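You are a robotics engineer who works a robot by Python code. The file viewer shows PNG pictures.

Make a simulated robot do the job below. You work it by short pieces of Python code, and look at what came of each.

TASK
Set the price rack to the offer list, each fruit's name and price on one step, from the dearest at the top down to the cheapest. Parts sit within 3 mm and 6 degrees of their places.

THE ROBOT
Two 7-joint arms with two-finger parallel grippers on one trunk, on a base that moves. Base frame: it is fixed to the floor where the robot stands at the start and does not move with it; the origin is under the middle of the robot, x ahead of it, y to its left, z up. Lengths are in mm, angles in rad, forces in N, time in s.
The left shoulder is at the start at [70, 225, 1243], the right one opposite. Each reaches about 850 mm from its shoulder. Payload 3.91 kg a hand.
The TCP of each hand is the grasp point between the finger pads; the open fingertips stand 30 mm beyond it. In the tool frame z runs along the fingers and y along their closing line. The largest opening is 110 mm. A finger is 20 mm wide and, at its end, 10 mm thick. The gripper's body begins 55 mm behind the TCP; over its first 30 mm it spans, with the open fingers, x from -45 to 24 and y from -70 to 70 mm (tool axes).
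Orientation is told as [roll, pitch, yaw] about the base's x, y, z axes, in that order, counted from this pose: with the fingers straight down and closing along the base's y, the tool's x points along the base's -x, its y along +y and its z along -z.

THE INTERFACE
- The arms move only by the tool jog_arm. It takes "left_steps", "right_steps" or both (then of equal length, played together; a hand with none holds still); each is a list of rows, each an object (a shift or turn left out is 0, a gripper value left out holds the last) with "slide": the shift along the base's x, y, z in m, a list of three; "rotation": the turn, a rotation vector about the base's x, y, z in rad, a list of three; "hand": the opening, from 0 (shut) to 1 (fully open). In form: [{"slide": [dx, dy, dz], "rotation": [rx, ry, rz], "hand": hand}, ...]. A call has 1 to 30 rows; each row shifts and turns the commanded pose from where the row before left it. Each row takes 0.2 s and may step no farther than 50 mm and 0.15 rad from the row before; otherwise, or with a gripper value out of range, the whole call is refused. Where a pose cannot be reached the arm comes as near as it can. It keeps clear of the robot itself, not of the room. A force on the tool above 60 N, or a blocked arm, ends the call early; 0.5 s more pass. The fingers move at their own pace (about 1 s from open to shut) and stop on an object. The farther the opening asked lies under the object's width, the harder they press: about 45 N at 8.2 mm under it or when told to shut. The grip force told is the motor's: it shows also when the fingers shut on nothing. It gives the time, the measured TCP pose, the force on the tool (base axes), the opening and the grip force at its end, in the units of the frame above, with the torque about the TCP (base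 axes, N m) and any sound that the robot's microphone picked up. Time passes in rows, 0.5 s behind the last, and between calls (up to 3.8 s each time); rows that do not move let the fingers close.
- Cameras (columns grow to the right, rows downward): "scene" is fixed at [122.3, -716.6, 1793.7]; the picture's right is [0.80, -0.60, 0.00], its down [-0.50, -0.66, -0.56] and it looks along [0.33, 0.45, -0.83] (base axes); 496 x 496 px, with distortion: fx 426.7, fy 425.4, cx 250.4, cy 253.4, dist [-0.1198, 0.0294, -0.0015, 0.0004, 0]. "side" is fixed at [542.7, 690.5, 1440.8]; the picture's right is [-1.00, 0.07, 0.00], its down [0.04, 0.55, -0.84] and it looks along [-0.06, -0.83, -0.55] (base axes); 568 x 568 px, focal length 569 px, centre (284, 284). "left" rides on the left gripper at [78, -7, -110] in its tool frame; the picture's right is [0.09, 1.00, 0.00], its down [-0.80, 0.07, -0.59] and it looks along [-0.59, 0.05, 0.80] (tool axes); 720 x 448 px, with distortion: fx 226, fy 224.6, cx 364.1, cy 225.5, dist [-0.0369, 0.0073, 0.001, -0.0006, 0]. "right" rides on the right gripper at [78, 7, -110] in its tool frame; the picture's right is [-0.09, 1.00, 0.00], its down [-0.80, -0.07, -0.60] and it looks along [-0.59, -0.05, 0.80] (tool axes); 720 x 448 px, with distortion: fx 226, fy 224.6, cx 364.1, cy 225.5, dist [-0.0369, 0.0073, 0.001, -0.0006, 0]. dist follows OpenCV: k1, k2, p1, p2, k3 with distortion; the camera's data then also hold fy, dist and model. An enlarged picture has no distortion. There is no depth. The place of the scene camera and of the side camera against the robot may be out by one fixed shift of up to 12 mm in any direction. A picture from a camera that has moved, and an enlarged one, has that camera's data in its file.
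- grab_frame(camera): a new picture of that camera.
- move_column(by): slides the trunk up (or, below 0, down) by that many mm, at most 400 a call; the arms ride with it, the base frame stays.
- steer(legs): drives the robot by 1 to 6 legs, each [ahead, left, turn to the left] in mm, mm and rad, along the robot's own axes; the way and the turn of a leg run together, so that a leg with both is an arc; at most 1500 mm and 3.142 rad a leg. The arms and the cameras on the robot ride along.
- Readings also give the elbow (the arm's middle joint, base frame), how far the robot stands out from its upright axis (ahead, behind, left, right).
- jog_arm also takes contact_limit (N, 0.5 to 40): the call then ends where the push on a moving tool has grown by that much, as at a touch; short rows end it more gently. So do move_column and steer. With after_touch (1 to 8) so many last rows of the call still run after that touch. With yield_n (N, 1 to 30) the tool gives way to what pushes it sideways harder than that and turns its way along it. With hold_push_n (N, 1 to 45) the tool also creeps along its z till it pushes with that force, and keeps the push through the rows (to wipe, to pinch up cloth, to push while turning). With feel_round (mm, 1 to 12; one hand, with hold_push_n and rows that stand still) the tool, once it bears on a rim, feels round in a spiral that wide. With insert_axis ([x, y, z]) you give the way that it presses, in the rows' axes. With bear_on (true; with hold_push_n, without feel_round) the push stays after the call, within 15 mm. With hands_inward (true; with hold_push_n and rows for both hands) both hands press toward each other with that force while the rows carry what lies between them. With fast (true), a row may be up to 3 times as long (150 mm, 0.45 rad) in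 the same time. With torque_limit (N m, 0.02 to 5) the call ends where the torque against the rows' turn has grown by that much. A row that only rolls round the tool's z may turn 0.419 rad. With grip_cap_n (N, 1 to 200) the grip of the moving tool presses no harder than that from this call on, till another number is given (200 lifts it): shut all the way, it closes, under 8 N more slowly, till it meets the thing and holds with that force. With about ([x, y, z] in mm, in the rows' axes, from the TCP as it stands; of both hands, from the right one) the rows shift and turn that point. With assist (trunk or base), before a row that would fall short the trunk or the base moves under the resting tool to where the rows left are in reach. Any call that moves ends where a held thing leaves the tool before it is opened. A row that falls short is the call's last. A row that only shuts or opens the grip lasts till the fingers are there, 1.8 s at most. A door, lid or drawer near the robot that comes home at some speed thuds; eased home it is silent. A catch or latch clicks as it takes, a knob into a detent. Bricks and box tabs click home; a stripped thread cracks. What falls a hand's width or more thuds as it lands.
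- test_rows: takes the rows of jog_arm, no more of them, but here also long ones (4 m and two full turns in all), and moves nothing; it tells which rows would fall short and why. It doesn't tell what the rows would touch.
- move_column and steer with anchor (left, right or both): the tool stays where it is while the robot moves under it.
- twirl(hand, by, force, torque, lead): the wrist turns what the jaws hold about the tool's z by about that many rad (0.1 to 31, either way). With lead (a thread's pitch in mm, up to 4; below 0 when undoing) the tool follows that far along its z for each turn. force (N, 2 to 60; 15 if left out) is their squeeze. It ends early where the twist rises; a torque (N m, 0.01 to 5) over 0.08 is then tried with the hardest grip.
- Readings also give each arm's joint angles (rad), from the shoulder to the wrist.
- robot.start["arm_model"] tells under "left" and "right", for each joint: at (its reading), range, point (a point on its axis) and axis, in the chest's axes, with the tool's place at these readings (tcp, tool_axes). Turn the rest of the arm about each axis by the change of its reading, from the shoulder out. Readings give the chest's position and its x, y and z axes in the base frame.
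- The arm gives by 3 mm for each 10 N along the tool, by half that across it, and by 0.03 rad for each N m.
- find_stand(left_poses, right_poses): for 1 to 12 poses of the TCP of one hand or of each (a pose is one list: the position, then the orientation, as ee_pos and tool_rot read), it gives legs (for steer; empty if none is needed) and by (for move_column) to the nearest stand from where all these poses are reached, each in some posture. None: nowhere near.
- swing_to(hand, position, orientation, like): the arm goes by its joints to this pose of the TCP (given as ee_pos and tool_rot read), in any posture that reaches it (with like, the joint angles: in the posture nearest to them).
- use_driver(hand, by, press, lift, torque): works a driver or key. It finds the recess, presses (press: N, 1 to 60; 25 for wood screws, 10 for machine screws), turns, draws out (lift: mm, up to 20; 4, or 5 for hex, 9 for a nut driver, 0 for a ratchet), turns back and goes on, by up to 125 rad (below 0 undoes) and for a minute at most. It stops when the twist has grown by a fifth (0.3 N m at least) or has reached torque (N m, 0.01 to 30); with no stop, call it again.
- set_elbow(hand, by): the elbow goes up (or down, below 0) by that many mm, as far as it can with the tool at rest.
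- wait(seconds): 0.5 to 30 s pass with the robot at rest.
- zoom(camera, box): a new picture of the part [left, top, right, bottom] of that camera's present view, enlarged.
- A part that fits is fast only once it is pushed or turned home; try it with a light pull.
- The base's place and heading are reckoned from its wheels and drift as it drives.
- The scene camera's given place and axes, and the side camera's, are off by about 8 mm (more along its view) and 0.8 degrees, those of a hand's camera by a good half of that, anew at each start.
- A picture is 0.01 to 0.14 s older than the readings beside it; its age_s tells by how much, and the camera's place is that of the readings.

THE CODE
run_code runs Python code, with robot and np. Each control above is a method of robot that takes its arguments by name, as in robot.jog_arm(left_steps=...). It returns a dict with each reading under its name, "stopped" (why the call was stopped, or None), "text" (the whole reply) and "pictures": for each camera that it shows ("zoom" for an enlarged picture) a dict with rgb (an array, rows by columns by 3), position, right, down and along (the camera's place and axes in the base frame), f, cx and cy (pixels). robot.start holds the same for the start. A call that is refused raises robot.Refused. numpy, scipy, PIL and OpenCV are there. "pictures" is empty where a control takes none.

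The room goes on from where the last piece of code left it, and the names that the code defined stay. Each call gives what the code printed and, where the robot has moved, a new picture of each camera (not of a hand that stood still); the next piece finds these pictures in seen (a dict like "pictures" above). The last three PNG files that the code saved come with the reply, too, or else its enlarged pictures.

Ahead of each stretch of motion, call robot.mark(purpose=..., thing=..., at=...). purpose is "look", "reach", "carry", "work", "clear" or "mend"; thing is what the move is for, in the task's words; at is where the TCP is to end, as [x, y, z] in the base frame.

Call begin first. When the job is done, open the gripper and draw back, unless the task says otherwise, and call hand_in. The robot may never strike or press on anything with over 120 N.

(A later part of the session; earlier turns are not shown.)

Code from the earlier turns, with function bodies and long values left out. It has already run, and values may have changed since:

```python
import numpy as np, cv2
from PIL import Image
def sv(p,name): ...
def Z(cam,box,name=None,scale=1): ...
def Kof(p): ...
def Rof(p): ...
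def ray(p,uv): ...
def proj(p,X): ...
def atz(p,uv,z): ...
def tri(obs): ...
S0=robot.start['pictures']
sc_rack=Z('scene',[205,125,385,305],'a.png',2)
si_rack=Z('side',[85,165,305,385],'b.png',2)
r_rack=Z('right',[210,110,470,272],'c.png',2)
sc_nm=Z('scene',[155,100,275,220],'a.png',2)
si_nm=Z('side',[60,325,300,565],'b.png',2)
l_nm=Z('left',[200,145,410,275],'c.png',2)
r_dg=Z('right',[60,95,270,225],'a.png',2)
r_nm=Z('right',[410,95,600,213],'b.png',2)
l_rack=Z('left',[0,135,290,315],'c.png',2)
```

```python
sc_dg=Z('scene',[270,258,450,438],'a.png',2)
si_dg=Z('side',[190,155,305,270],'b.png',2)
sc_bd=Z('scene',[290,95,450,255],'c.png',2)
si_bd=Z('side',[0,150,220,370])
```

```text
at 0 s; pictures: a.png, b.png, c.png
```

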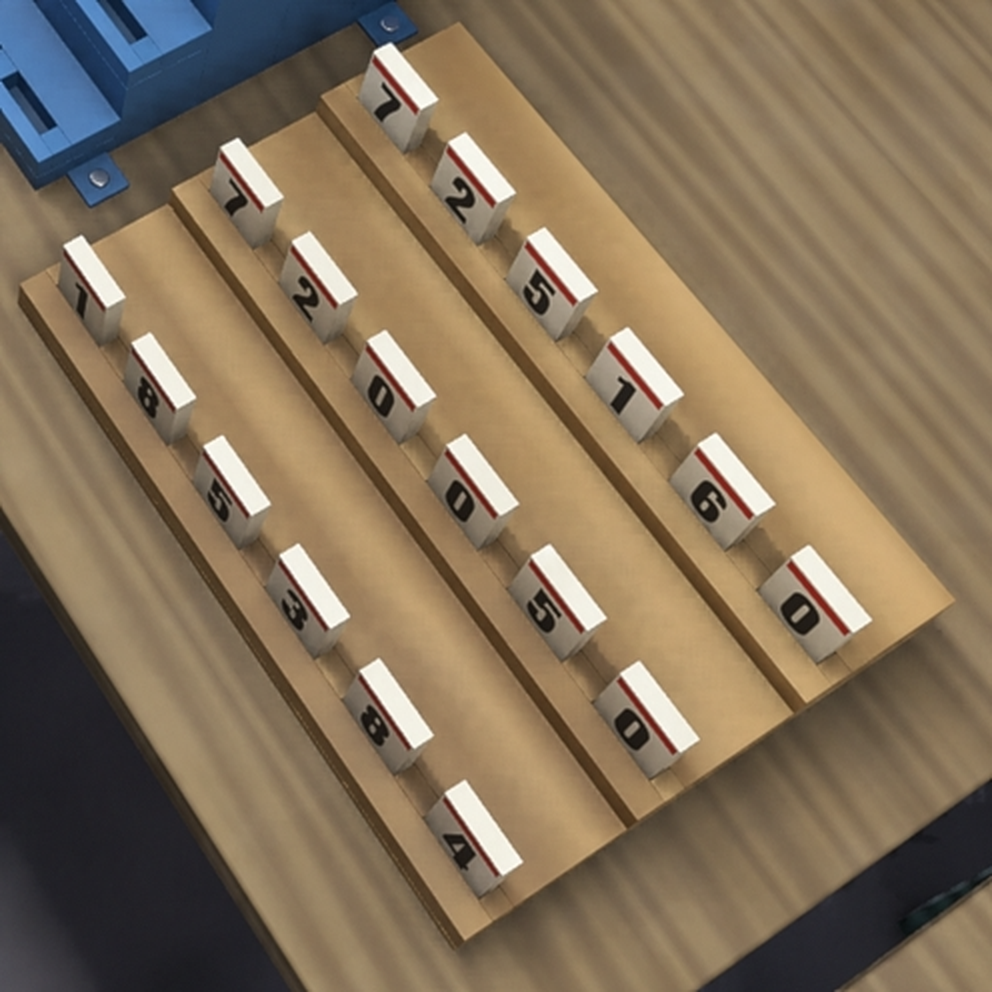

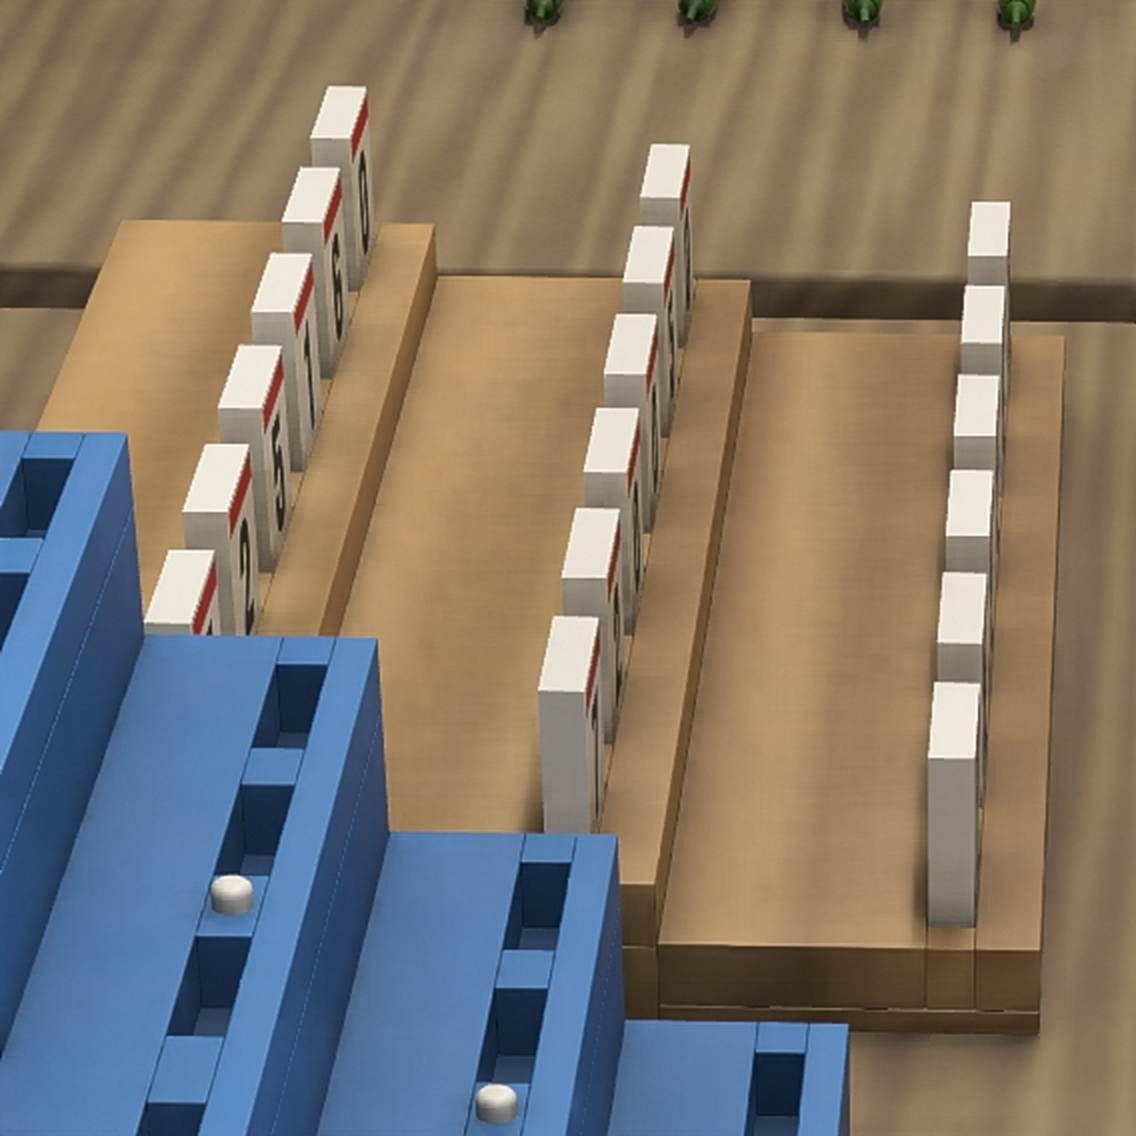

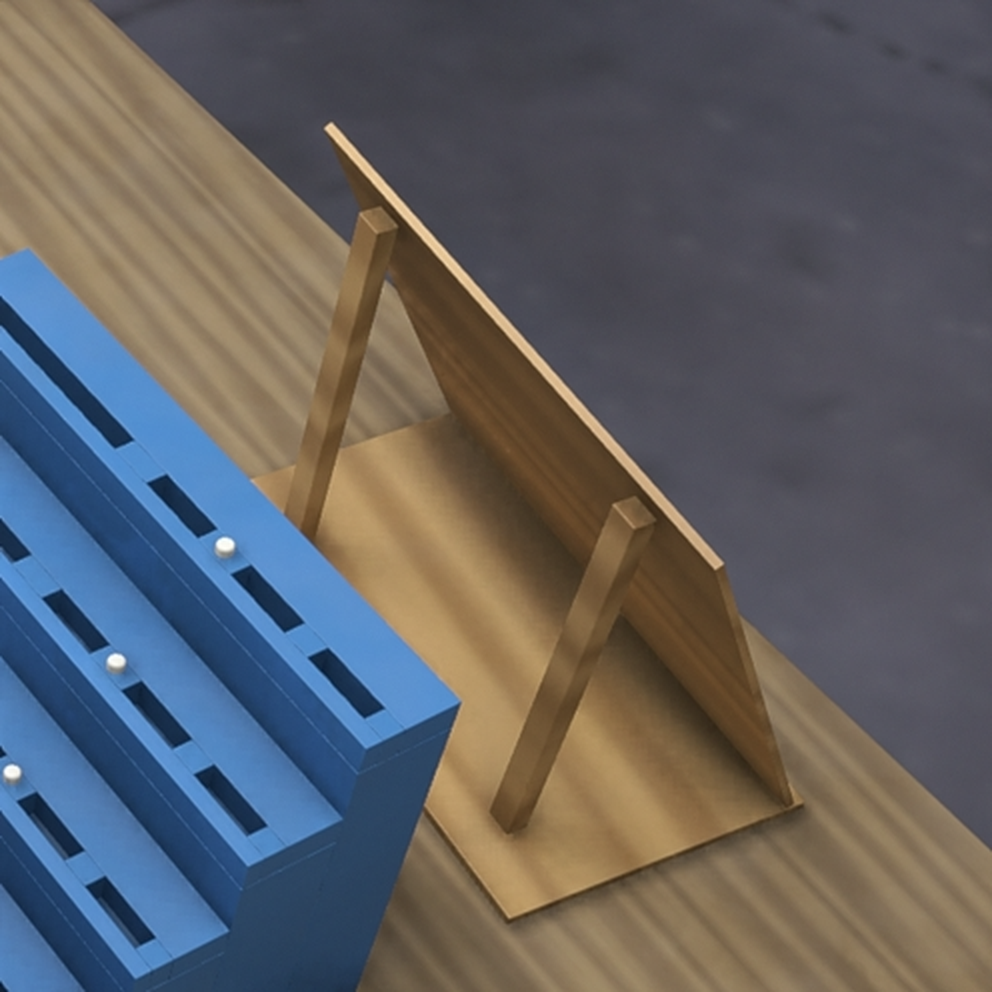

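```python
H=lambda *a: np.array(a,float)/2
obs={}
def add(p,d):
    for k,uv in d.items(): obs.setdefault(k,[]).append((p,H(*uv)))
add(sc_rack,dict(FL0=(84,462),FL1=(161,369),FL2=(240,274),FL3=(323,176),FL4=(409,74),BL4=(488,41),FR0=(393,902),FR1=(488,808),FR2=(587,709),FR3=(690,606),FR4=(798,499),BR4=(884,457),bFR=(390,928),D0=(296,711),D1=(383,617),D2=(474,520),D3=(569,419),D4=(668,313)))
add(si_rack,dict(FL0=(941,975),FL1=(783,860),FL2=(618,739),FL3=(446,612),FL4=(265,478),BL4=(103,476),FR0=(986,484),FR1=(864,385),FR2=(739,282),FR3=(609,175),FR4=(472,63),BR4=(346,62),bFL=(940,1043),D0=(934,626),D1=(801,520),D2=(663,411),D3=(518,297),D4=(368,178)))
add(r_rack,dict(FR0=(317,87),FR1=(305,252),FR2=(293,422),FL0=(1127,97),FL1=(1130,262),FL2=(1133,432),FL3=(1136,608),FL4=(1139,791),bFR=(343,71),bFL=(1116,81)))
add(l_rack,dict(FR0=(264,78),FR1=(209,232),FR2=(151,394),FR3=(90,561),FR4=(26,738),FL0=(1070,213),FL1=(1033,360),bFR=(343,57),bFL=(1103,189)))
# name plates: top front left / right corners
add(sc_nm,dict(pinR=(381,715),pinL=(243,525),jacR=(582,600),jacL=(442,416),melR=(783,484),melL=(638,309),papR=(613,277),manR=(418,384),manL=(291,217),sapR=(219,494)))
add(si_nm,dict(pinR=(1041,207),pinL=(1025,466),jacR=(772,165),jacL=(725,421),melR=(501,122),melL=(420,376),papR=(400,428),papL=(291,766),manR=(713,475),manL=(648,816),sapR=(1021,520),sapL=(1000,866)))
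add(r_nm,dict(pinR=(357,192),pinL=(779,197),sapR=(854,198),sapL=(1274,204),jacR=(297,529),jacL=(684,534),manR=(752,535),manL=(1139,541),melL=(603,820),papR=(668,822),papL=(1024,826)))
add(l_nm,dict(pinR=(292,228),pinL=(686,295),sapR=(755,307),sapL=(1123,370),jacL=(668,557),manR=(733,567),manL=(1075,620),melL=(655,782),papR=(714,792),papL=(1032,836)))
# digits (row, col) top front right corner
add(sc_dg,dict(d00R=(107,309),d00L=(63,244),d05R=(502,874),d05L=(445,792),d10R=(263,209),d10L=(219,146),d15R=(677,751),d15L=(620,671),d20R=(419,108),d20L=(373,51),d25R=(852,633),d25L=(791,555)))
add(si_dg,dict(d00R=(980,683),d00L=(975,758),d05R=(1010,202),d05L=(1008,257),d10R=(598,617),d10L=(585,691),d15R=(690,145),d15L=(681,198),d20R=(215,550),d25R=(367,87),d25L=(351,139)))
add(r_dg,dict(d00R=(1020,162),d00L=(1145,164),d05R=(52,149),d05L=(177,151),d10R=(1103,466),d10L=(1217,468),d15R=(215,457),d15L=(330,458),d20R=(1172,725),d20L=(1277,726),d25R=(353,716),d25L=(458,717)))
P={}
for k,o in obs.items():
    if len(o)>1:
        P[k],e=tri(o); print(k,P[k],e)
Image.fromarray(si_bd['rgb']).resize((1136,1136),Image.LANCZOS).save('a.png')
```

```text
FL0 [524.92 -29.56 836.52] [7.9, 3.9, 6.0, 2.6]
FL1 [572.86 -34.9  881.56] [9.0, 4.3, 5.6, 3.1]
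FL2 [621.49 -39.59 926.57] [8.5, 4.8, 6.4]
FL3 [669.22 -45.03 970.78] [9.1, 5.0, 6.0]
FL4 [ 716.98  -50.52 1015.16] [9.4, 5.3, 5.5]
BL4 [ 764.91  -51.55 1017.18] [7.1, 7.1]
FR0 [ 493.43 -334.96  835.09] [3.1, 3.2, 3.9, 1.5]
FR1 [ 541.15 -340.61  879.57] [4.1, 3.3, 3.3, 2.3]
FR2 [ 588.67 -346.01  924.44] [5.4, 3.7, 2.7, 2.3]
FR3 [ 636.41 -350.41  968.99] [6.2, 3.7, 3.6]
FR4 [ 684.4  -356.71 1013.9 ] [6.5, 4.3, 3.7]
BR4 [ 733.81 -360.44 1013.06] [5.0, 5.0]
bFR [ 493.61 -334.52  809.29] [2.7, 3.1, 3.5]
D0 [ 520.3  -220.79  840.23] [3.0, 3.0]
D1 [ 568.18 -226.16  885.39] [3.6, 3.6]
D2 [ 615.93 -231.82  929.86] [4.3, 4.3]
D3 [ 663.81 -237.69  974.33] [4.8, 4.8]
D4 [ 711.35 -243.53 1018.99] [5.5, 5.5]
bFL [525.06 -33.38 801.34] [1.7, 0.8, 0.9]
pinR [508.64  46.98 871.54] [10.3, 4.2, 6.6, 3.3]
pinL [519.34 156.25 872.48] [10.9, 3.8, 7.2, 3.6]
jacR [593.27  38.83 886.44] [8.7, 4.4, 7.0]
jacL [603.46 147.2  886.69] [11.1, 4.2, 6.1, 3.6]
melR [678.5   35.16 904.26] [6.0, 6.0]
melL [688.09 138.38 900.73] [11.1, 4.7, 5.3, 3.1]
papR [690.6  158.24 901.19] [11.3, 4.6, 5.5, 3.2]
manR [605.86 167.06 886.44] [11.4, 4.0, 6.5, 3.6]
manL [617.18 276.03 887.47] [12.2, 4.0, 6.4, 4.0]
sapR [521.34 175.87 872.26] [10.7, 3.6, 7.2, 3.5]
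papL [700.36 265.49 896.94] [1.8, 0.6, 2.0]
sapL [531.48 282.5  865.54] [1.1, 0.4, 1.3]
d00R [ 459.67 -425.27  868.53] [1.7, 3.5, 3.3]
d00L [ 463.49 -388.63  869.82] [2.3, 3.9, 3.8]
d05R [ 431.17 -704.8   864.45] [0.9, 2.3, 3.1]
d05L [ 434.83 -668.79  864.67] [0.5, 2.8, 3.2]
d10R [ 543.53 -434.05  882.99] [1.9, 3.1, 2.6]
d10L [ 547.44 -397.74  884.2 ] [3.1, 3.9, 3.0]
d15R [ 515.5  -713.68  879.27] [0.2, 2.6, 2.8]
d15L [ 519.45 -677.76  879.69] [1.1, 3.3, 2.2]
d20R [ 627.99 -442.99  898.13] [3.7, 3.8, 2.2]
d20L [ 631.27 -408.03  902.9 ] [2.4, 2.4]
d25R [ 600.27 -724.05  893.44] [1.2, 3.1, 1.9]
d25L [ 604.05 -687.59  894.24] [2.3, 3.6, 1.3]
at 0 s; pictures: a.png
```

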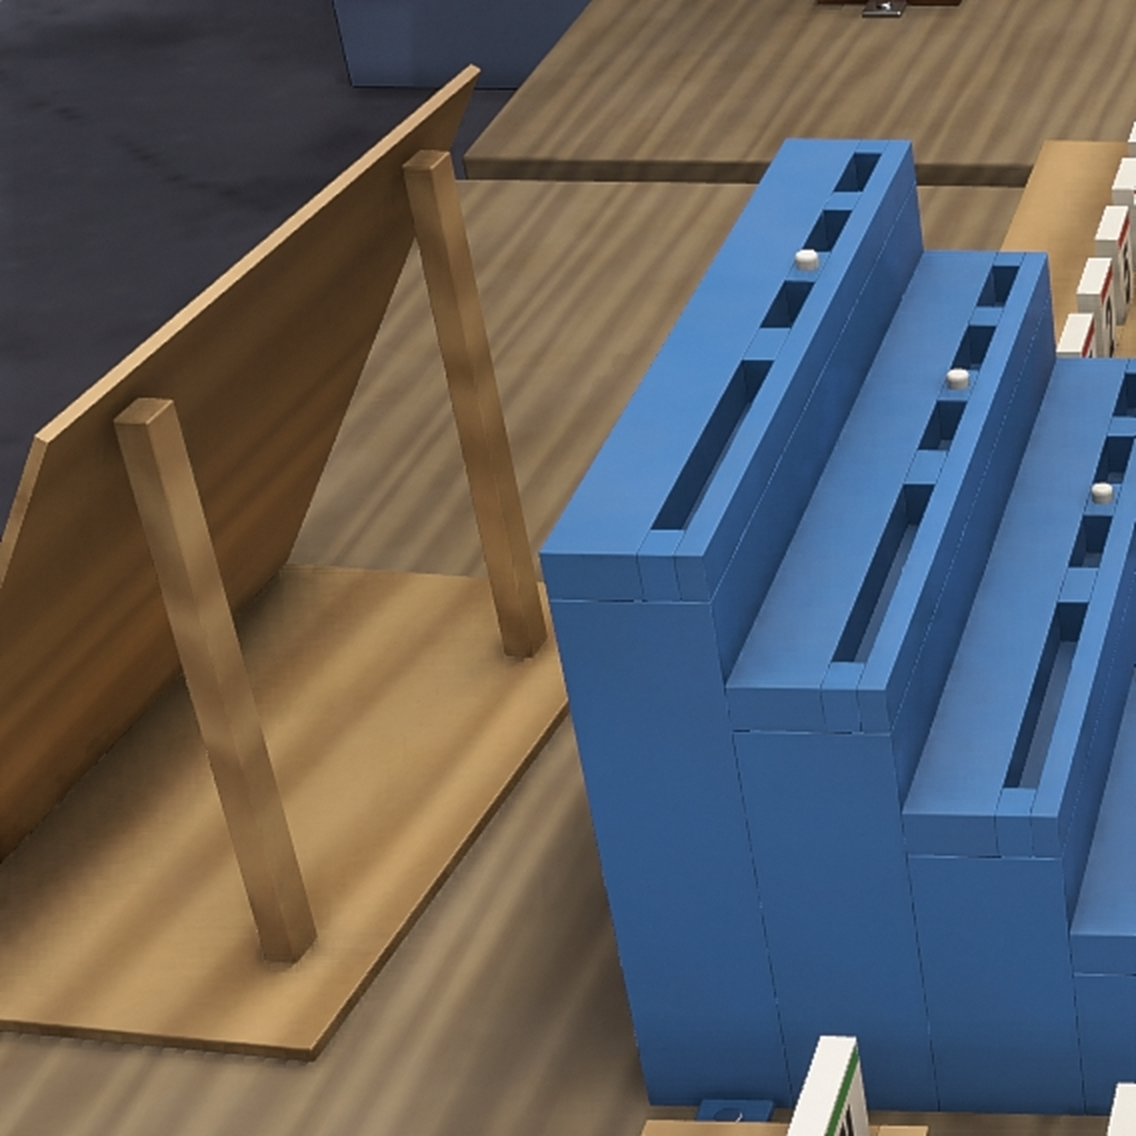

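```python
add(sc_bd,dict(bdTL=(329,124),bdTR=(720,566),bdBR=(787,805)))
add(si_bd,dict(bdTL=(42,438),bdTR=(475,67),bdBR=(288,564)))
for k in ['bdTL','bdTR','bdBR']:
    P[k],e=tri(obs[k]); print(k,P[k],e)
print(atz(sc_bd,H(452,413),810),atz(sc_bd,H(510,918),810),atz(si_bd,H(312,1050),810))
print('table far edge',atz(sc_bd,H(115,0),805),atz(sc_bd,H(990,850),805))
print('table near edge',atz(S0['scene'],(160,175),805),atz(S0['scene'],(340,470),805))
a=Z('side',[370,130,568,370],'a.png',2)
b=Z('side',[230,0,370,140],'b.png',2)
c=Z('scene',[150,0,310,160],'c.png',2)
si_lh,si_rh,sc_rh=a,b,c
```

```text
bdTL [ 912.04  -90.92 1039.93] [7.9, 7.9]
bdTR [ 849.66 -384.06 1036.64] [6.1, 6.1]
bdBR [ 974.8  -410.21  808.99] [6.4, 6.4]
[1047.87 -116.23  810.  ] [ 823.07 -375.5   810.  ] [874.14 -80.19 810.  ]
table far edge [1150.24  281.61  805.  ] [1044.54 -486.33  805.  ]
table near edge [469.78 230.89 805.  ] [ 336.97 -749.58  805.  ]
at 0 s; pictures: a.png, b.png, c.png
```

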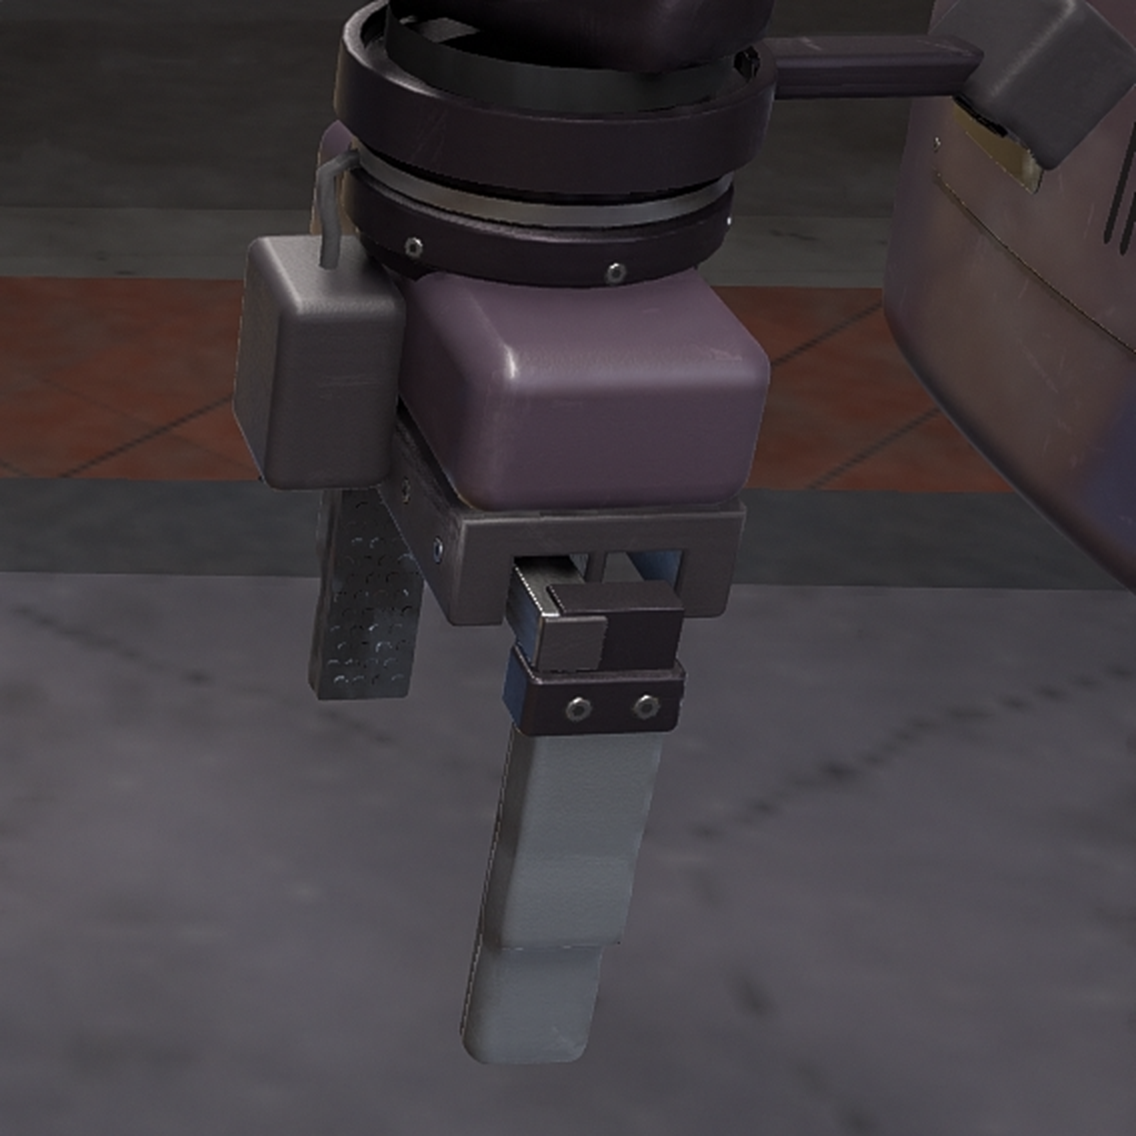

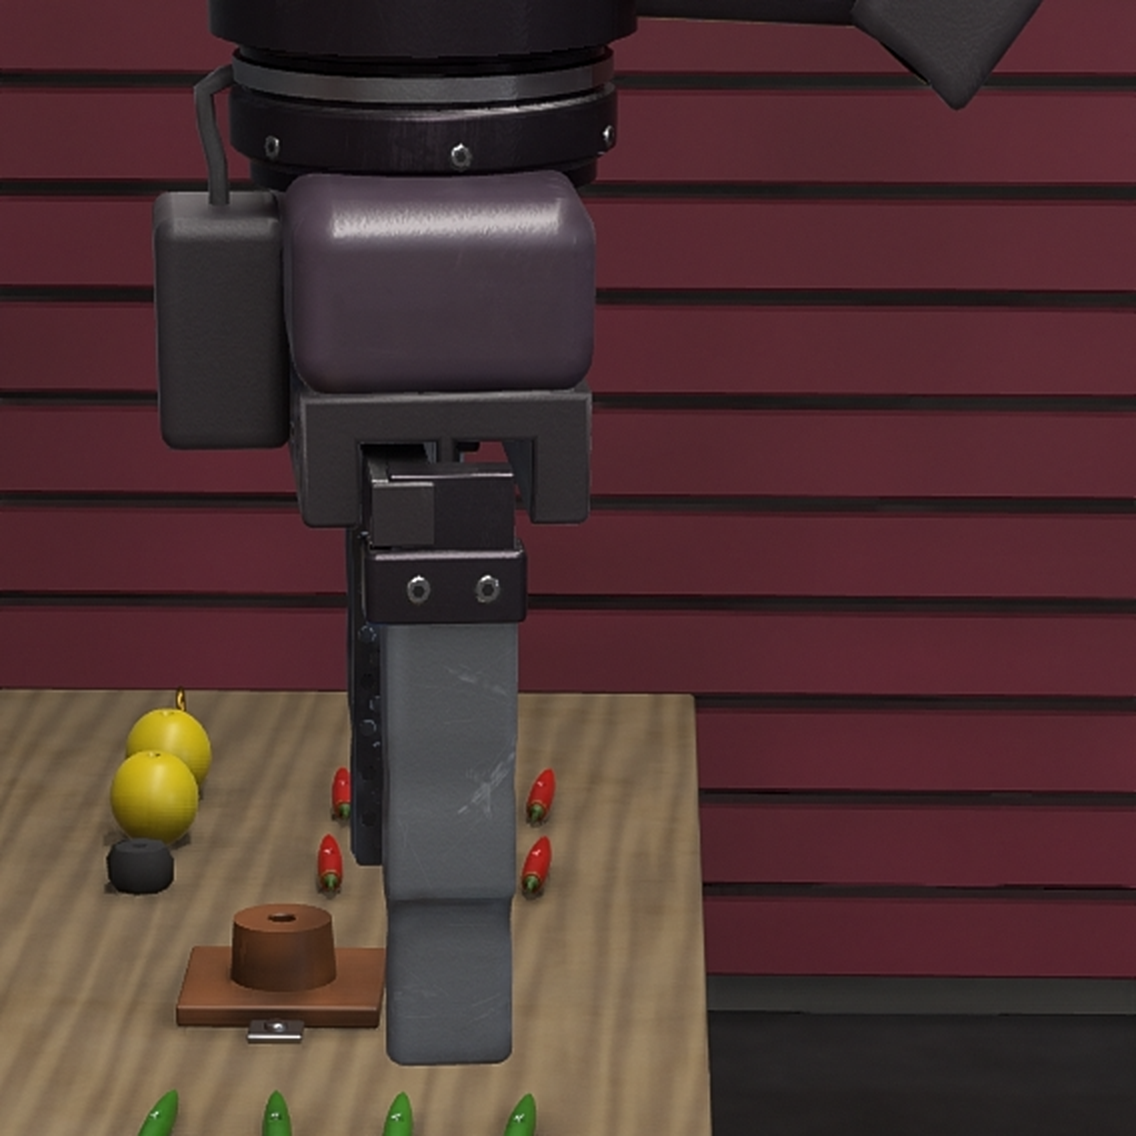

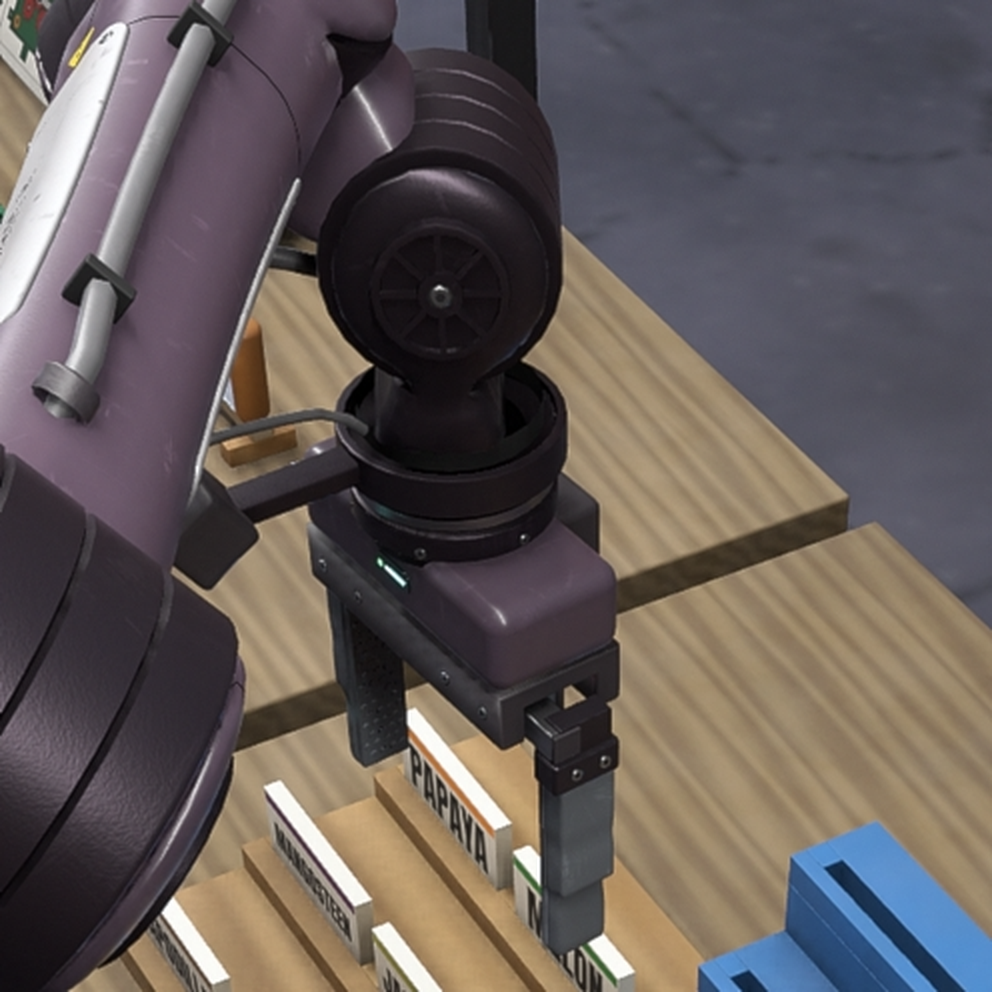

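```python
from scipy.spatial.transform import Rotation as Rot
from scipy.optimize import least_squares
AM=robot.start['arm_model']
R0=np.diag([-1.,1,-1])
def rpy2R(r): return Rot.from_euler('xyz',r).as_matrix()@R0
def R2rpy(R): return Rot.from_matrix(R@R0.T).as_euler('xyz')
def fk(h,q,pts=False):
    m=AM[h];R=np.eye(3);t=np.zeros(3);out=[]
    for i in range(7):
        a=np.array(m['axis'][i]);a=a/np.linalg.norm(a);p=np.array(m['point'][i])
        out.append(R@p+t)
        Ri=Rot.from_rotvec(a*(q[i]-m['at'][i])).as_matrix()
        t=R@(p-Ri@p)+t;R=R@Ri
    res=(R@np.array(m['tcp'])+t,R@np.array(m['tool_axes']).T)
    return res+(out,) if pts else res
def ik(h,p,R,q0,w=3.):
    m=AM[h];lo,hi=np.array(m['range']).T
    def f(q):
        pp,RR=fk(h,q)
        return np.r_[pp-p,300*Rot.from_matrix(RR@R.T).as_rotvec(),w*(q-q0)*0.3]
    s=least_squares(f,np.clip(q0,lo+.021,hi-.021),bounds=(lo+.02,hi-.02))
    return s.x,np.linalg.norm(s.fun[:6])
for q4 in [0.04,0.2,0.4,0.6,0.8,1.2,2.0,2.5]:
    q=np.array(AM['right']['at']);q[3]=q4
    o=fk('right',q,True)[2];print(q4,np.linalg.norm(o[5]-o[1]))
th=np.radians(-6)
yr,yl=np.pi/2+th,-np.pi/2+th
RP=[[465,-407,880],[436,-687,880],[605,-706,910],[633,-425,910],[510,-305,885],[524,-190,885],[715,-212,1065],[715,-212,1110],[702,-327,1110]]
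LP=[[518,100,880],[531,229,880],[700,212,910],[688,85,910],[530,-97,885],[722,-118,1065],[722,-118,1110]]
r=robot.find_stand(right_poses=[p+[0,0,yr] for p in RP],left_poses=[p+[0,0,yl] for p in LP]);print(r['text'])
```

```text
0.04 598.4884048437941
0.2 598.8336893326504
0.4 593.965068588294
0.6 583.2577696927417
0.8 566.8242000410623
1.2 517.5320231918898
2.0 361.9245972424986
2.5 237.08035439223423
legs: [[225.0, -150.0, 0.0]]
by: 0.0
at 0 s; pictures: scene, side
```

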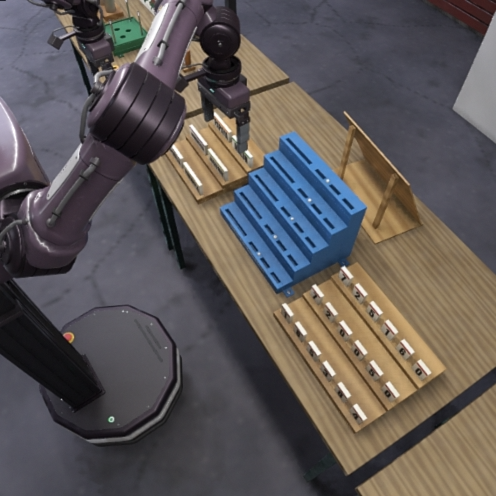

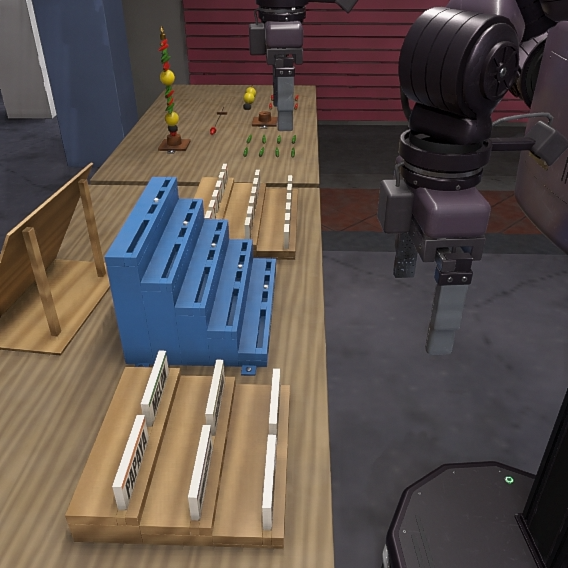

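```python
def Rz(a): return Rot.from_euler('z',a).as_matrix()
def ikm(h,p,R,q0):
    m=AM[h];lo,hi=np.array(m['range']).T
    def f(q):
        pp,RR=fk(h,q)
        mar=np.minimum(q-lo,hi-q)
        return np.r_[pp-p,300*Rot.from_matrix(RR@R.T).as_rotvec(),0.5*(q-q0),8*np.maximum(0,0.35-mar)]
    s=least_squares(f,np.clip(q0,lo+.021,hi-.021),bounds=(lo+.01,hi-.01),max_nfev=40)
    return s.x,np.linalg.norm(s.fun[:6]),np.minimum(s.x-lo,hi-s.x)
def evalstand(bx,by,hd,dz,verbose=False):
    c=np.array([bx+4.7,by,1242.8+dz]);Rb=Rz(hd);out=[]
    for h,PP,yw in (('right',RP,yr),('left',LP,yl)):
        q0=np.array(AM[h]['at']);q0[6]-=1.5
        for p in PP:
            q,e,mar=ikm(h,Rb.T@(np.array(p)-c),Rb.T@rpy2R([0,0,yw]),q0)
            out.append((e,mar.min()))
            if verbose: print(h,p,q,round(e,1),mar.argmin(),round(mar.min(),2),Rb@fk(h,q,True)[2][3]+c)
    out=np.array(out);return out[:,0].max(),out[:,1].min()
import time;t=time.time()
print(evalstand(200,-190,0,0,True),time.time()-t)
print(evalstand(200,-190,-0.1,100,True),time.time()-t)
```

```text
right [465, -407, 880] [ 1.72  1.06 -2.23  2.43 -1.16 -0.33  1.38] 0.1 3 0.08 [ 431.66 -669.29 1255.99]
right [436, -687, 880] [ 1.27  1.96 -1.73  2.05 -1.13 -0.1   0.16] 0.0 4 0.34 [ 178.74 -701.11 1267.78]
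right [605, -706, 910] [ 1.96  1.42 -2.25  1.56 -1.28  0.06  0.23] 0.0 4 0.18 [ 330.11 -710.33 1253.98]
right [633, -425, 910] [ 1.89  0.84 -2.22  1.93 -1.12  0.06  1.14] 0.0 2 0.35 [ 474.86 -629.41 1297.76]
right [510, -305, 885] [ 1.73  0.56 -2.12  2.24 -1.12 -0.17  1.71] 0.0 3 0.27 [ 531.76 -561.13 1274.46]
right [524, -190, 885] [ 1.79  0.1  -2.11  1.99 -1.02  0.01  1.93] 0.0 4 0.45 [ 565.32 -429.84 1299.81]
right [715, -212, 1065] [ 2.17  0.1  -2.16  1.47 -1.12  0.64  1.44] 0.0 4 0.35 [ 524.44 -430.42 1403.19]
right [715, -212, 1110] [ 2.28  0.08 -2.19  1.46 -1.12  0.76  1.43] 0.0 4 0.35 [ 505.37 -424.13 1430.44]
right [702, -327, 1110] [ 2.36  0.39 -2.26  1.69 -1.16  0.67  1.28] 0.0 2 0.3 [ 478.44 -517.03 1435.11]
left [518, 100, 880] [-0.84  2.22  0.22  2.28 -0.76 -0.09  0.92] 0.0 3 0.23 [ 421.25  269.97 1353.09]
left [531, 229, 880] [-0.47  2.02 -0.21  2.06 -0.77  0.06  0.47] 0.0 3 0.45 [ 344.44  306.21 1347.76]
left [700, 212, 910] [-1.    2.35  0.36  1.55 -0.8   0.4   0.58] 0.1 0 0.15 [ 462.36  242.28 1344.58]
left [688, 85, 910] [-1.07  2.47  0.58  1.74 -0.86  0.28  0.87] 0.1 0 0.08 [ 490.4   212.32 1344.7 ]
left [530, -97, 885] [-1.14  2.56  0.8   2.28 -0.86 -0.04  1.43] 46.6 0 0.01 [ 510.39  188.07 1338.93]
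left [722, -118, 1065] [-1.14  2.56  1.28  1.75 -1.33  0.33  1.07] 60.5 0 0.01 [ 509.35  184.01 1347.59]
left [722, -118, 1110] [-1.14  2.56  1.4   1.71 -1.45  0.35  1.04] 60.8 1 0.01 [ 508.64  183.56 1349.85]
(np.float64(60.77141278648262), np.float64(0.010000000000000231)) 0.35535097122192383
right [465, -407, 880] [ 1.41  0.83 -2.22  2.12 -0.93 -0.46  1.17] 0.0 2 0.35 [ 435.04 -651.91 1297.71]
right [436, -687, 880] [ 1.49  1.61 -2.22  1.82 -0.86 -0.16  0.16] 0.0 2 0.35 [ 221.2  -720.52 1330.43]
right [605, -706, 910] [ 1.59  1.12 -2.22  1.36 -0.96  0.13  0.29] 0.0 2 0.35 [ 366.54 -697.26 1334.33]
right [633, -425, 910] [ 1.61  0.61 -2.22  1.67 -0.95 -0.03  1.05] 0.0 2 0.35 [ 485.98 -604.43 1341.63]
right [510, -305, 885] [ 1.5   0.37 -2.22  1.94 -0.95 -0.29  1.51] 0.0 2 0.35 [ 520.69 -542.61 1310.48]
right [524, -190, 885] [ 1.52 -0.05 -2.21  1.7  -0.94 -0.12  1.73] 0.0 1 0.35 [ 547.14 -419.62 1318.22]
right [715, -212, 1065] [ 1.9  -0.04 -2.13  1.31 -1.09  0.46  1.38] 0.0 1 0.36 [ 535.09 -421.1  1430.78]
right [715, -212, 1110] [ 2.   -0.03 -2.12  1.34 -1.12  0.55  1.38] 0.0 4 0.35 [ 524.46 -421.97 1460.07]
right [702, -327, 1110] [ 2.06  0.3  -2.17  1.59 -1.12  0.46  1.26] 0.0 4 0.35 [ 501.72 -518.89 1470.56]
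left [518, 100, 880] [-1.14  2.41  0.01  2.13 -0.3  -0.21  0.95] 6.4 0 0.01 [ 522.83  204.23 1419.14]
left [531, 229, 880] [-0.81  1.78 -0.1   1.88 -0.65 -0.1   0.34] 0.0 0 0.35 [ 379.46  312.82 1372.08]
left [700, 212, 910] [-1.14  2.48 -0.02  1.53 -0.25  0.37  0.85] 7.0 0 0.01 [ 533.31  187.05 1424.73]
left [688, 85, 910] [-1.14  2.56  0.22  1.73 -0.43  0.2   1.01] 14.4 0 0.01 [ 544.8   164.14 1431.6 ]
left [530, -97, 885] [-1.14  2.56  0.45  2.25 -0.53 -0.17  1.33] 86.4 0 0.01 [ 545.95  160.48 1433.91]
left [722, -118, 1065] [-1.14  2.56  0.98  1.78 -1.07  0.26  1.17] 41.4 0 0.01 [ 546.39  153.79 1441.97]
left [722, -118, 1110] [-1.14  2.56  1.1   1.75 -1.22  0.3   1.14] 31.1 1 0.01 [ 546.01  152.74 1444.28]
(np.float64(86.41582675194498), np.float64(0.010000000000000231)) 0.6848466396331787
at 0 s; pictures: none, as the robot has not moved
```

```python
def evalstand(bx,by,hd,dz,verbose=False,flip=False):
    c=np.array([bx+4.7,by,1242.8+dz]);Rb=Rz(hd);res=[]
    for h,PP,yw in (('right',RP,yr),('left',LP,yl)):
        out=[]
        q0=np.array(AM[h]['at']);q0[6]-=1.5
        if h=='right' or flip: q0=np.array([1.9,0.6,-2.1,1.8,-1.1,0.1,1.2])
        for p in PP:
            q,e,mar=ikm(h,Rb.T@(np.array(p)-c),Rb.T@rpy2R([0,0,yw]),q0)
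            out.append((e,mar.min(),q[3]))
            if verbose: print(h,p,q,round(e,1),mar.argmin(),round(mar.min(),2),Rb@fk(h,q,True)[2][3]+c)
        out=np.array(out);res+=[out[:,0].max(),out[:,1].min(),out[:,2].min()]
    return np.array(res)
for flip in (False,True):
  L=[]
  for bx in (140,180,220):
    for by,hd in ((-190,0),(-190,-0.1),(-250,-0.1),(-300,-0.1),(-300,0),(-200,-0.25)):
        for dz in (0,80):
            L.append((bx,by,hd,dz,evalstand(bx,by,hd,dz,flip=flip)))
  L.sort(key=lambda l:-min(l[4][1],l[4][4]))
  for l in L[:10]: print(flip,l)
```

```text
False (220, -300, -0.1, 0, array([0.13, 0.04, 1.09, 0.09, 0.07, 1.45]))
False (220, -200, -0.25, 0, array([0.08, 0.15, 1.21, 0.16, 0.01, 1.77]))
False (220, -300, -0.1, 80, array([ 0.12,  0.06,  1.07, 15.59,  0.01,  1.36]))
False (180, -200, -0.25, 0, array([0.17, 0.01, 0.96, 0.14, 0.01, 1.62]))
False (220, -190, -0.1, 0, array([ 0.07,  0.09,  1.43, 26.33,  0.01,  1.71]))
False (180, -200, -0.25, 80, array([ 0.14,  0.04,  0.93, 38.97,  0.01,  1.53]))
False (140, -190, 0, 0, array([ 0.04,  0.26,  1.11, 88.91,  0.01,  1.28]))
False (140, -190, 0, 80, array([ 0.01,  0.32,  1.12, 99.17,  0.01,  1.42]))
False (140, -190, -0.1, 0, array([ 0.15,  0.16,  0.94, 53.52,  0.01,  1.38]))
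False (140, -190, -0.1, 80, array([ 0.08,  0.2 ,  0.94, 74.73,  0.01,  1.4 ]))
True (180, -190, 0, 80, array([0.01, 0.33, 1.35, 0.  , 0.35, 1.26]))
True (180, -190, -0.1, 80, array([0.01, 0.32, 1.21, 0.  , 0.34, 1.35]))
True (140, -190, 0, 80, array([0.01, 0.32, 1.12, 0.01, 0.32, 1.04]))
True (220, -190, -0.1, 80, array([0.01, 0.3 , 1.42, 0.01, 0.34, 1.52]))
True (140, -190, 0, 0, array([0.04, 0.26, 1.11, 0.04, 0.26, 1.17]))
True (220, -190, 0, 80, array([0.03, 0.25, 1.53, 0.  , 0.35, 1.45]))
True (220, -250, -0.1, 80, array([0.05, 0.23, 1.26, 0.01, 0.31, 1.39]))
True (140, -190, -0.1, 80, array([0.08, 0.2 , 0.94, 0.01, 0.32, 1.15]))
True (220, -300, 0, 80, array([0.05, 0.2 , 1.22, 0.01, 0.31, 1.16]))
True (180, -190, -0.1, 0, array([0.04, 0.2 , 1.22, 0.04, 0.25, 1.46]))
at 0 s; pictures: none, as the robot has not moved
```

```python
CT={}
for h in ('left','right'):
    p=S0[h];Rt=rpy2R(robot.start[h+'_tool_rot']);tp=np.array(robot.start[h+'_ee_pos'])
    CT[h]=(Rt.T@(p['position']-tp),Rof(p)@Rt);print(h,CT[h])
def camat(h,p,R):
    d=dict(S0[h]);d['position']=np.array(p)+R@CT[h][0];M=CT[h][1]@R.T;d['right'],d['down'],d['along']=M;return d
BD=np.array([P['bdTL'],P['bdTR'],P['bdBR'],P['bdBR']+P['bdTL']-P['bdTR']]);bc=BD.mean(0)
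bn=np.cross(BD[1]-BD[0],BD[2]-BD[1]);bn/=np.linalg.norm(bn);print(bn,bc)
from scipy.optimize import minimize
c=np.array([200+4.7,-190,1322.8])
for h in ('right','left'):
  lo,hi=np.array(AM[h]['range']).T
  for wq in (0.5,2,5):
    qw=np.array([2.3,0.3,-2.14,1.4,-1.2,0.6,1.3])
    def cost(q):
        p,R=fk(h,q);cam=camat(h,p+c,R);d=cam['position']-bc
        ang=np.degrees(np.arcsin(d@bn/np.linalg.norm(d)));uv=proj(cam,BD)
        pen=(np.maximum(0,uv[:,1]-175)**2+np.maximum(0,25-uv[:,1])**2+np.maximum(0,abs(uv[:,0]-360)-300)**2).sum()
        return -ang+0.01*pen+wq*((q-qw)**2).sum()
    s=minimize(cost,qw,bounds=list(zip(lo+np.array([.2,.2,.2,.5,.2,.2,.2]),hi-.2)))
    p,R=fk(h,s.x);cam=camat(h,p+c,R);d=cam['position']-bc
    print(h,wq,s.x,p+c,R2rpy(R),'cam',cam['position'],np.degrees(np.arcsin(d@bn/np.linalg.norm(d))),np.linalg.norm(d),proj(cam,BD).round().tolist())
```

```text
left (array([  78.09,   -7.51, -110.17]), array([[ 0.09,  1.  , -0.  ],
       [-0.8 ,  0.07, -0.59],
       [-0.59,  0.05,  0.81]]))
right (array([  77.31,    7.51, -110.72]), array([[-0.09,  1.  ,  0.  ],
       [-0.8 , -0.07, -0.59],
       [-0.59, -0.05,  0.8 ]]))
[ 0.85 -0.19  0.49] [ 943.42 -250.56  924.46]
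right 0.5 [ 2.14  0.28 -2.37  0.53 -1.14  0.8   1.23] [ 934.21 -492.02 1329.86] [-0.27 -0.42  0.83] cam [ 830.32 -550.8  1393.46] 19.467811098427592 568.2340509971945 [[563.0, 179.0], [531.0, 24.0], [438.0, 22.0], [487.0, 130.0]]
right 2 [ 2.17  0.29 -2.37  0.57 -1.14  0.77  1.24] [ 931.93 -493.34 1339.4 ] [-0.29 -0.42  0.83] cam [ 826.78 -550.28 1402.59] 19.329566383076127 576.2366070955457 [[566.0, 179.0], [535.0, 24.0], [444.0, 22.0], [492.0, 130.0]]
right 5 [ 2.27  0.33 -2.37  0.74 -1.11  0.7   1.31] [ 919.07 -481.83 1357.59] [-0.34 -0.41  0.86] cam [ 812.91 -537.36 1420.35] 18.374649705519307 587.5316954062381 [[560.0, 179.0], [528.0, 25.0], [446.0, 22.0], [492.0, 130.0]]
left 0.5 [ 1.89 -0.07 -2.36  0.53 -0.2   1.16  0.03] [ 906.42 -247.67 1235.24] [0.68 0.09 3.14] cam [ 976.65 -172.97 1323.45] 30.85723543513183 407.82161971453223 [[60.0, 176.0], [352.0, 175.0], [297.0, 86.0], [72.0, 25.0]]
left 2 [ 1.92 -0.07 -2.37  0.53 -0.19  1.16  0.08] [ 908.84 -248.59 1251.54] [ 0.68  0.09 -3.11] cam [ 976.28 -171.07 1339.49] 30.69352300636019 423.84941341407307 [[60.0, 167.0], [344.0, 177.0], [294.0, 90.0], [76.0, 25.0]]
left 5 [ 2.58  0.06 -2.22  1.02 -0.93  0.86  0.62] [ 820.83 -187.23 1477.12] [ 0.62  0.06 -2.18] cam [ 804.89  -87.33 1566.9 ] 14.19789416259773 677.1789666705492 [[223.0, 32.0], [303.0, 176.0], [308.0, 134.0], [255.0, 24.0]]
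at 0 s; pictures: none, as the robot has not moved
```

```python
h='right';lo,hi=np.array(AM[h]['range']).T
Rw=rpy2R([0,0,yr])
for wr in (2,5,10,20):
    qw=np.array([2.2,0.3,-2.14,1.2,-1.2,0.6,1.0])
    def cost(q):
        p,R=fk(h,q);cam=camat(h,p+c,R);d=cam['position']-bc
        ang=np.degrees(np.arcsin(d@bn/np.linalg.norm(d)));uv=proj(cam,BD)
        pen=(np.maximum(0,uv[:,1]-180)**2+np.maximum(0,15-uv[:,1])**2+np.maximum(0,abs(uv[:,0]-360)-320)**2).sum()
        return -ang+0.01*pen+0.5*((q-qw)**2).sum()+wr*Rot.from_matrix(R@Rw.T).magnitude()**2
    best=None;rng=np.random.default_rng(0)
    for k in range(5):
        s=minimize(cost,np.array([2,0.1,-2.2,.6,-.6,1,.4])+rng.normal(0,.3,7),bounds=list(zip(lo+np.array([.2,.2,.2,.6,.2,.2,.2]),hi-.2)))
        if best is None or s.fun<best.fun: best=s
    s=best
    p,R=fk(h,s.x);cam=camat(h,p+c,R);d=cam['position']-bc
    print(h,wr,s.x,p+c,R2rpy(R),'cam',cam['position'],np.degrees(np.arcsin(d@bn/np.linalg.norm(d))),np.linalg.norm(d),proj(cam,BD).round().tolist())
Z('scene',[0,150,346,496],'a.png',2);Z('left',[0,0,720,448],'b.png',1.5)
print(atz(S0['scene'],(183,267),0),atz(S0['scene'],(170,248),0),atz(S0['scene'],(310,470),0))
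```

```text
right 2 [ 1.96  0.21 -2.37  0.63 -0.32  1.1   0.21] [ 949.12 -292.62 1255.01] [-0.71 -0.07  2.68] cam [ 988.14 -399.02 1328.81] 37.527625237863276 433.0657549550587 [[380.0, 182.0], [612.0, 182.0], [635.0, 14.0], [426.0, 84.0]]
right 5 [ 1.96  0.21 -2.37  0.63 -0.33  1.1   0.21] [ 949.78 -297.97 1252.67] [-0.7  -0.07  2.66] cam [ 987.55 -404.87 1326.41] 37.45523142517976 432.8125540553246 [[378.0, 185.0], [605.0, 181.0], [626.0, 13.0], [422.0, 86.0]]
right 10 [ 2.24  0.13 -2.34  0.69 -0.79  0.93  0.41] [ 934.85 -302.86 1382.94] [-0.63 -0.04  2.18] cam [ 922.97 -409.94 1464.7 ] 29.420605985761192 563.6314103633134 [[425.0, 191.0], [598.0, 87.0], [553.0, 9.0], [431.0, 119.0]]
right 20 [ 2.32  0.11 -2.37  0.63 -1.27  0.99  0.56] [ 880.02 -361.51 1402.22] [-0.4  -0.19  1.65] cam [ 837.49 -459.7  1484.94] 21.56115437275846 607.5390827221258 [[414.0, 190.0], [471.0, 45.0], [421.0, 10.0], [392.0, 133.0]]
[526.42 380.3    0.  ] [533.71 518.57   0.  ] [ 419.6  -704.48    0.  ]
at 0 s; pictures: a.png, b.png
```

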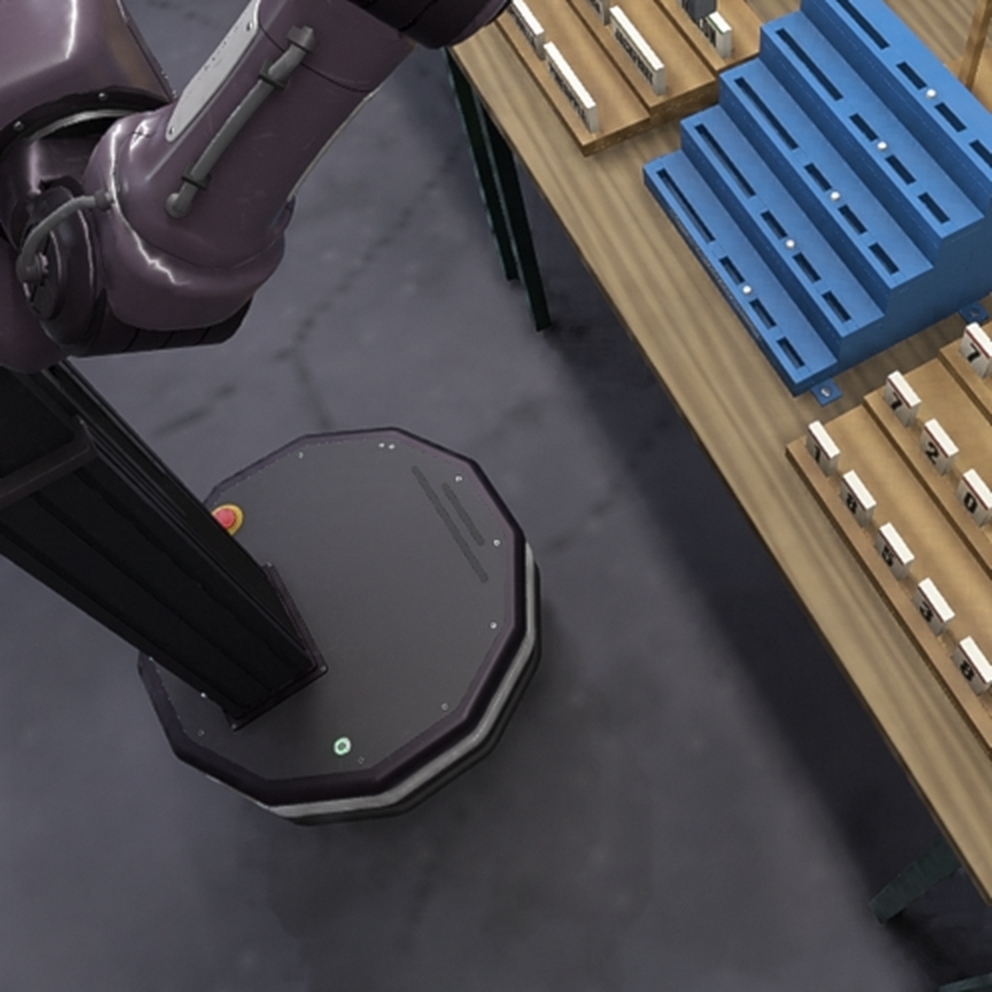

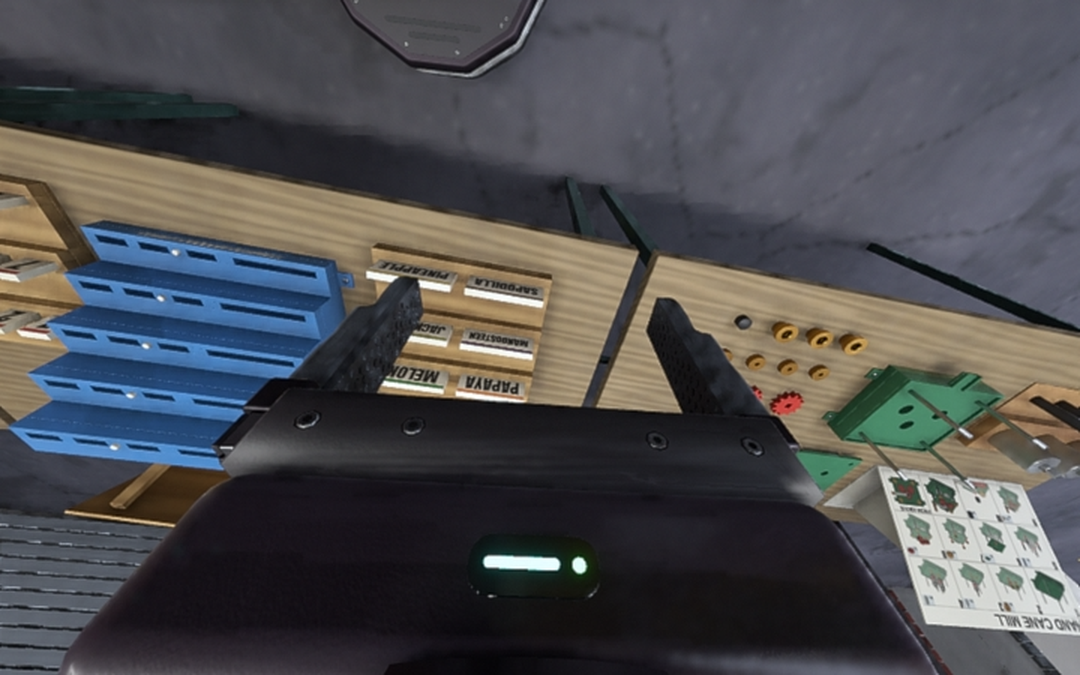

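```python
VIEWS=[]
STATE={'st':robot.start}
def tiles(cam,box,tag,zf=5.0):
    Hh,W=S0[cam]['rgb'].shape[:2];w=W/zf;hh=Hh/zf
    l,t,r,b=box;l=max(l,0);t=max(t,0);r=min(r,W);b=min(b,Hh)
    nx=max(1,int(np.ceil((r-l)/(w*0.97))));ny=max(1,int(np.ceil((b-t)/(hh*0.97))));out=[]
    xs=np.linspace(l,r-w,nx) if nx>1 else [(l+r-w)/2];ys=np.linspace(t,b-hh,ny) if ny>1 else [(t+b-hh)/2]
    for y in ys:
        for x in xs:
            x=min(max(x,0),W-w);y=min(max(y,0),Hh-hh)
            p=Z(cam,[int(x),int(y),int(x+w),int(y+hh)]);p['cam']=cam;p['tag']=tag;out.append(p)
    return out
t=time.time()
V0={}
V0['scene']=tiles('scene',[160,105,370,305],'s0')+tiles('scene',[270,255,450,437],'s0')
V0['side']=tiles('side',[100,160,300,385],'s0')+tiles('side',[65,345,292,555],'s0')
V0['right']=tiles('right',[65,100,585,272],'s0')
V0['left']=tiles('left',[0,130,380,305],'s0')
print({k:len(v) for k,v in V0.items()},time.time()-t)
sv(V0['scene'][4],'a.png');sv(V0['right'][1],'b.png');sv(V0['side'][3],'c.png')
print({a:b for a,b in V0['right'][1].items() if a!='rgb'})
```

```text
{'scene': 13, 'side': 12, 'right': 8, 'left': 9} 37.90332913398743
{'position': array([ 409. , -129.2, 1329. ]), 'right': array([0.09, 1.  , 0.  ]), 'down': array([ 0.8 , -0.07,  0.59]), 'along': array([ 0.59, -0.05, -0.81]), 'f': 1088.0, 'cx': 863.8, 'cy': 627.2, 'age_s': 0.121, 'cam': 'right', 'tag': 's0'}
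at 0 s; pictures: a.png, b.png, c.png
```

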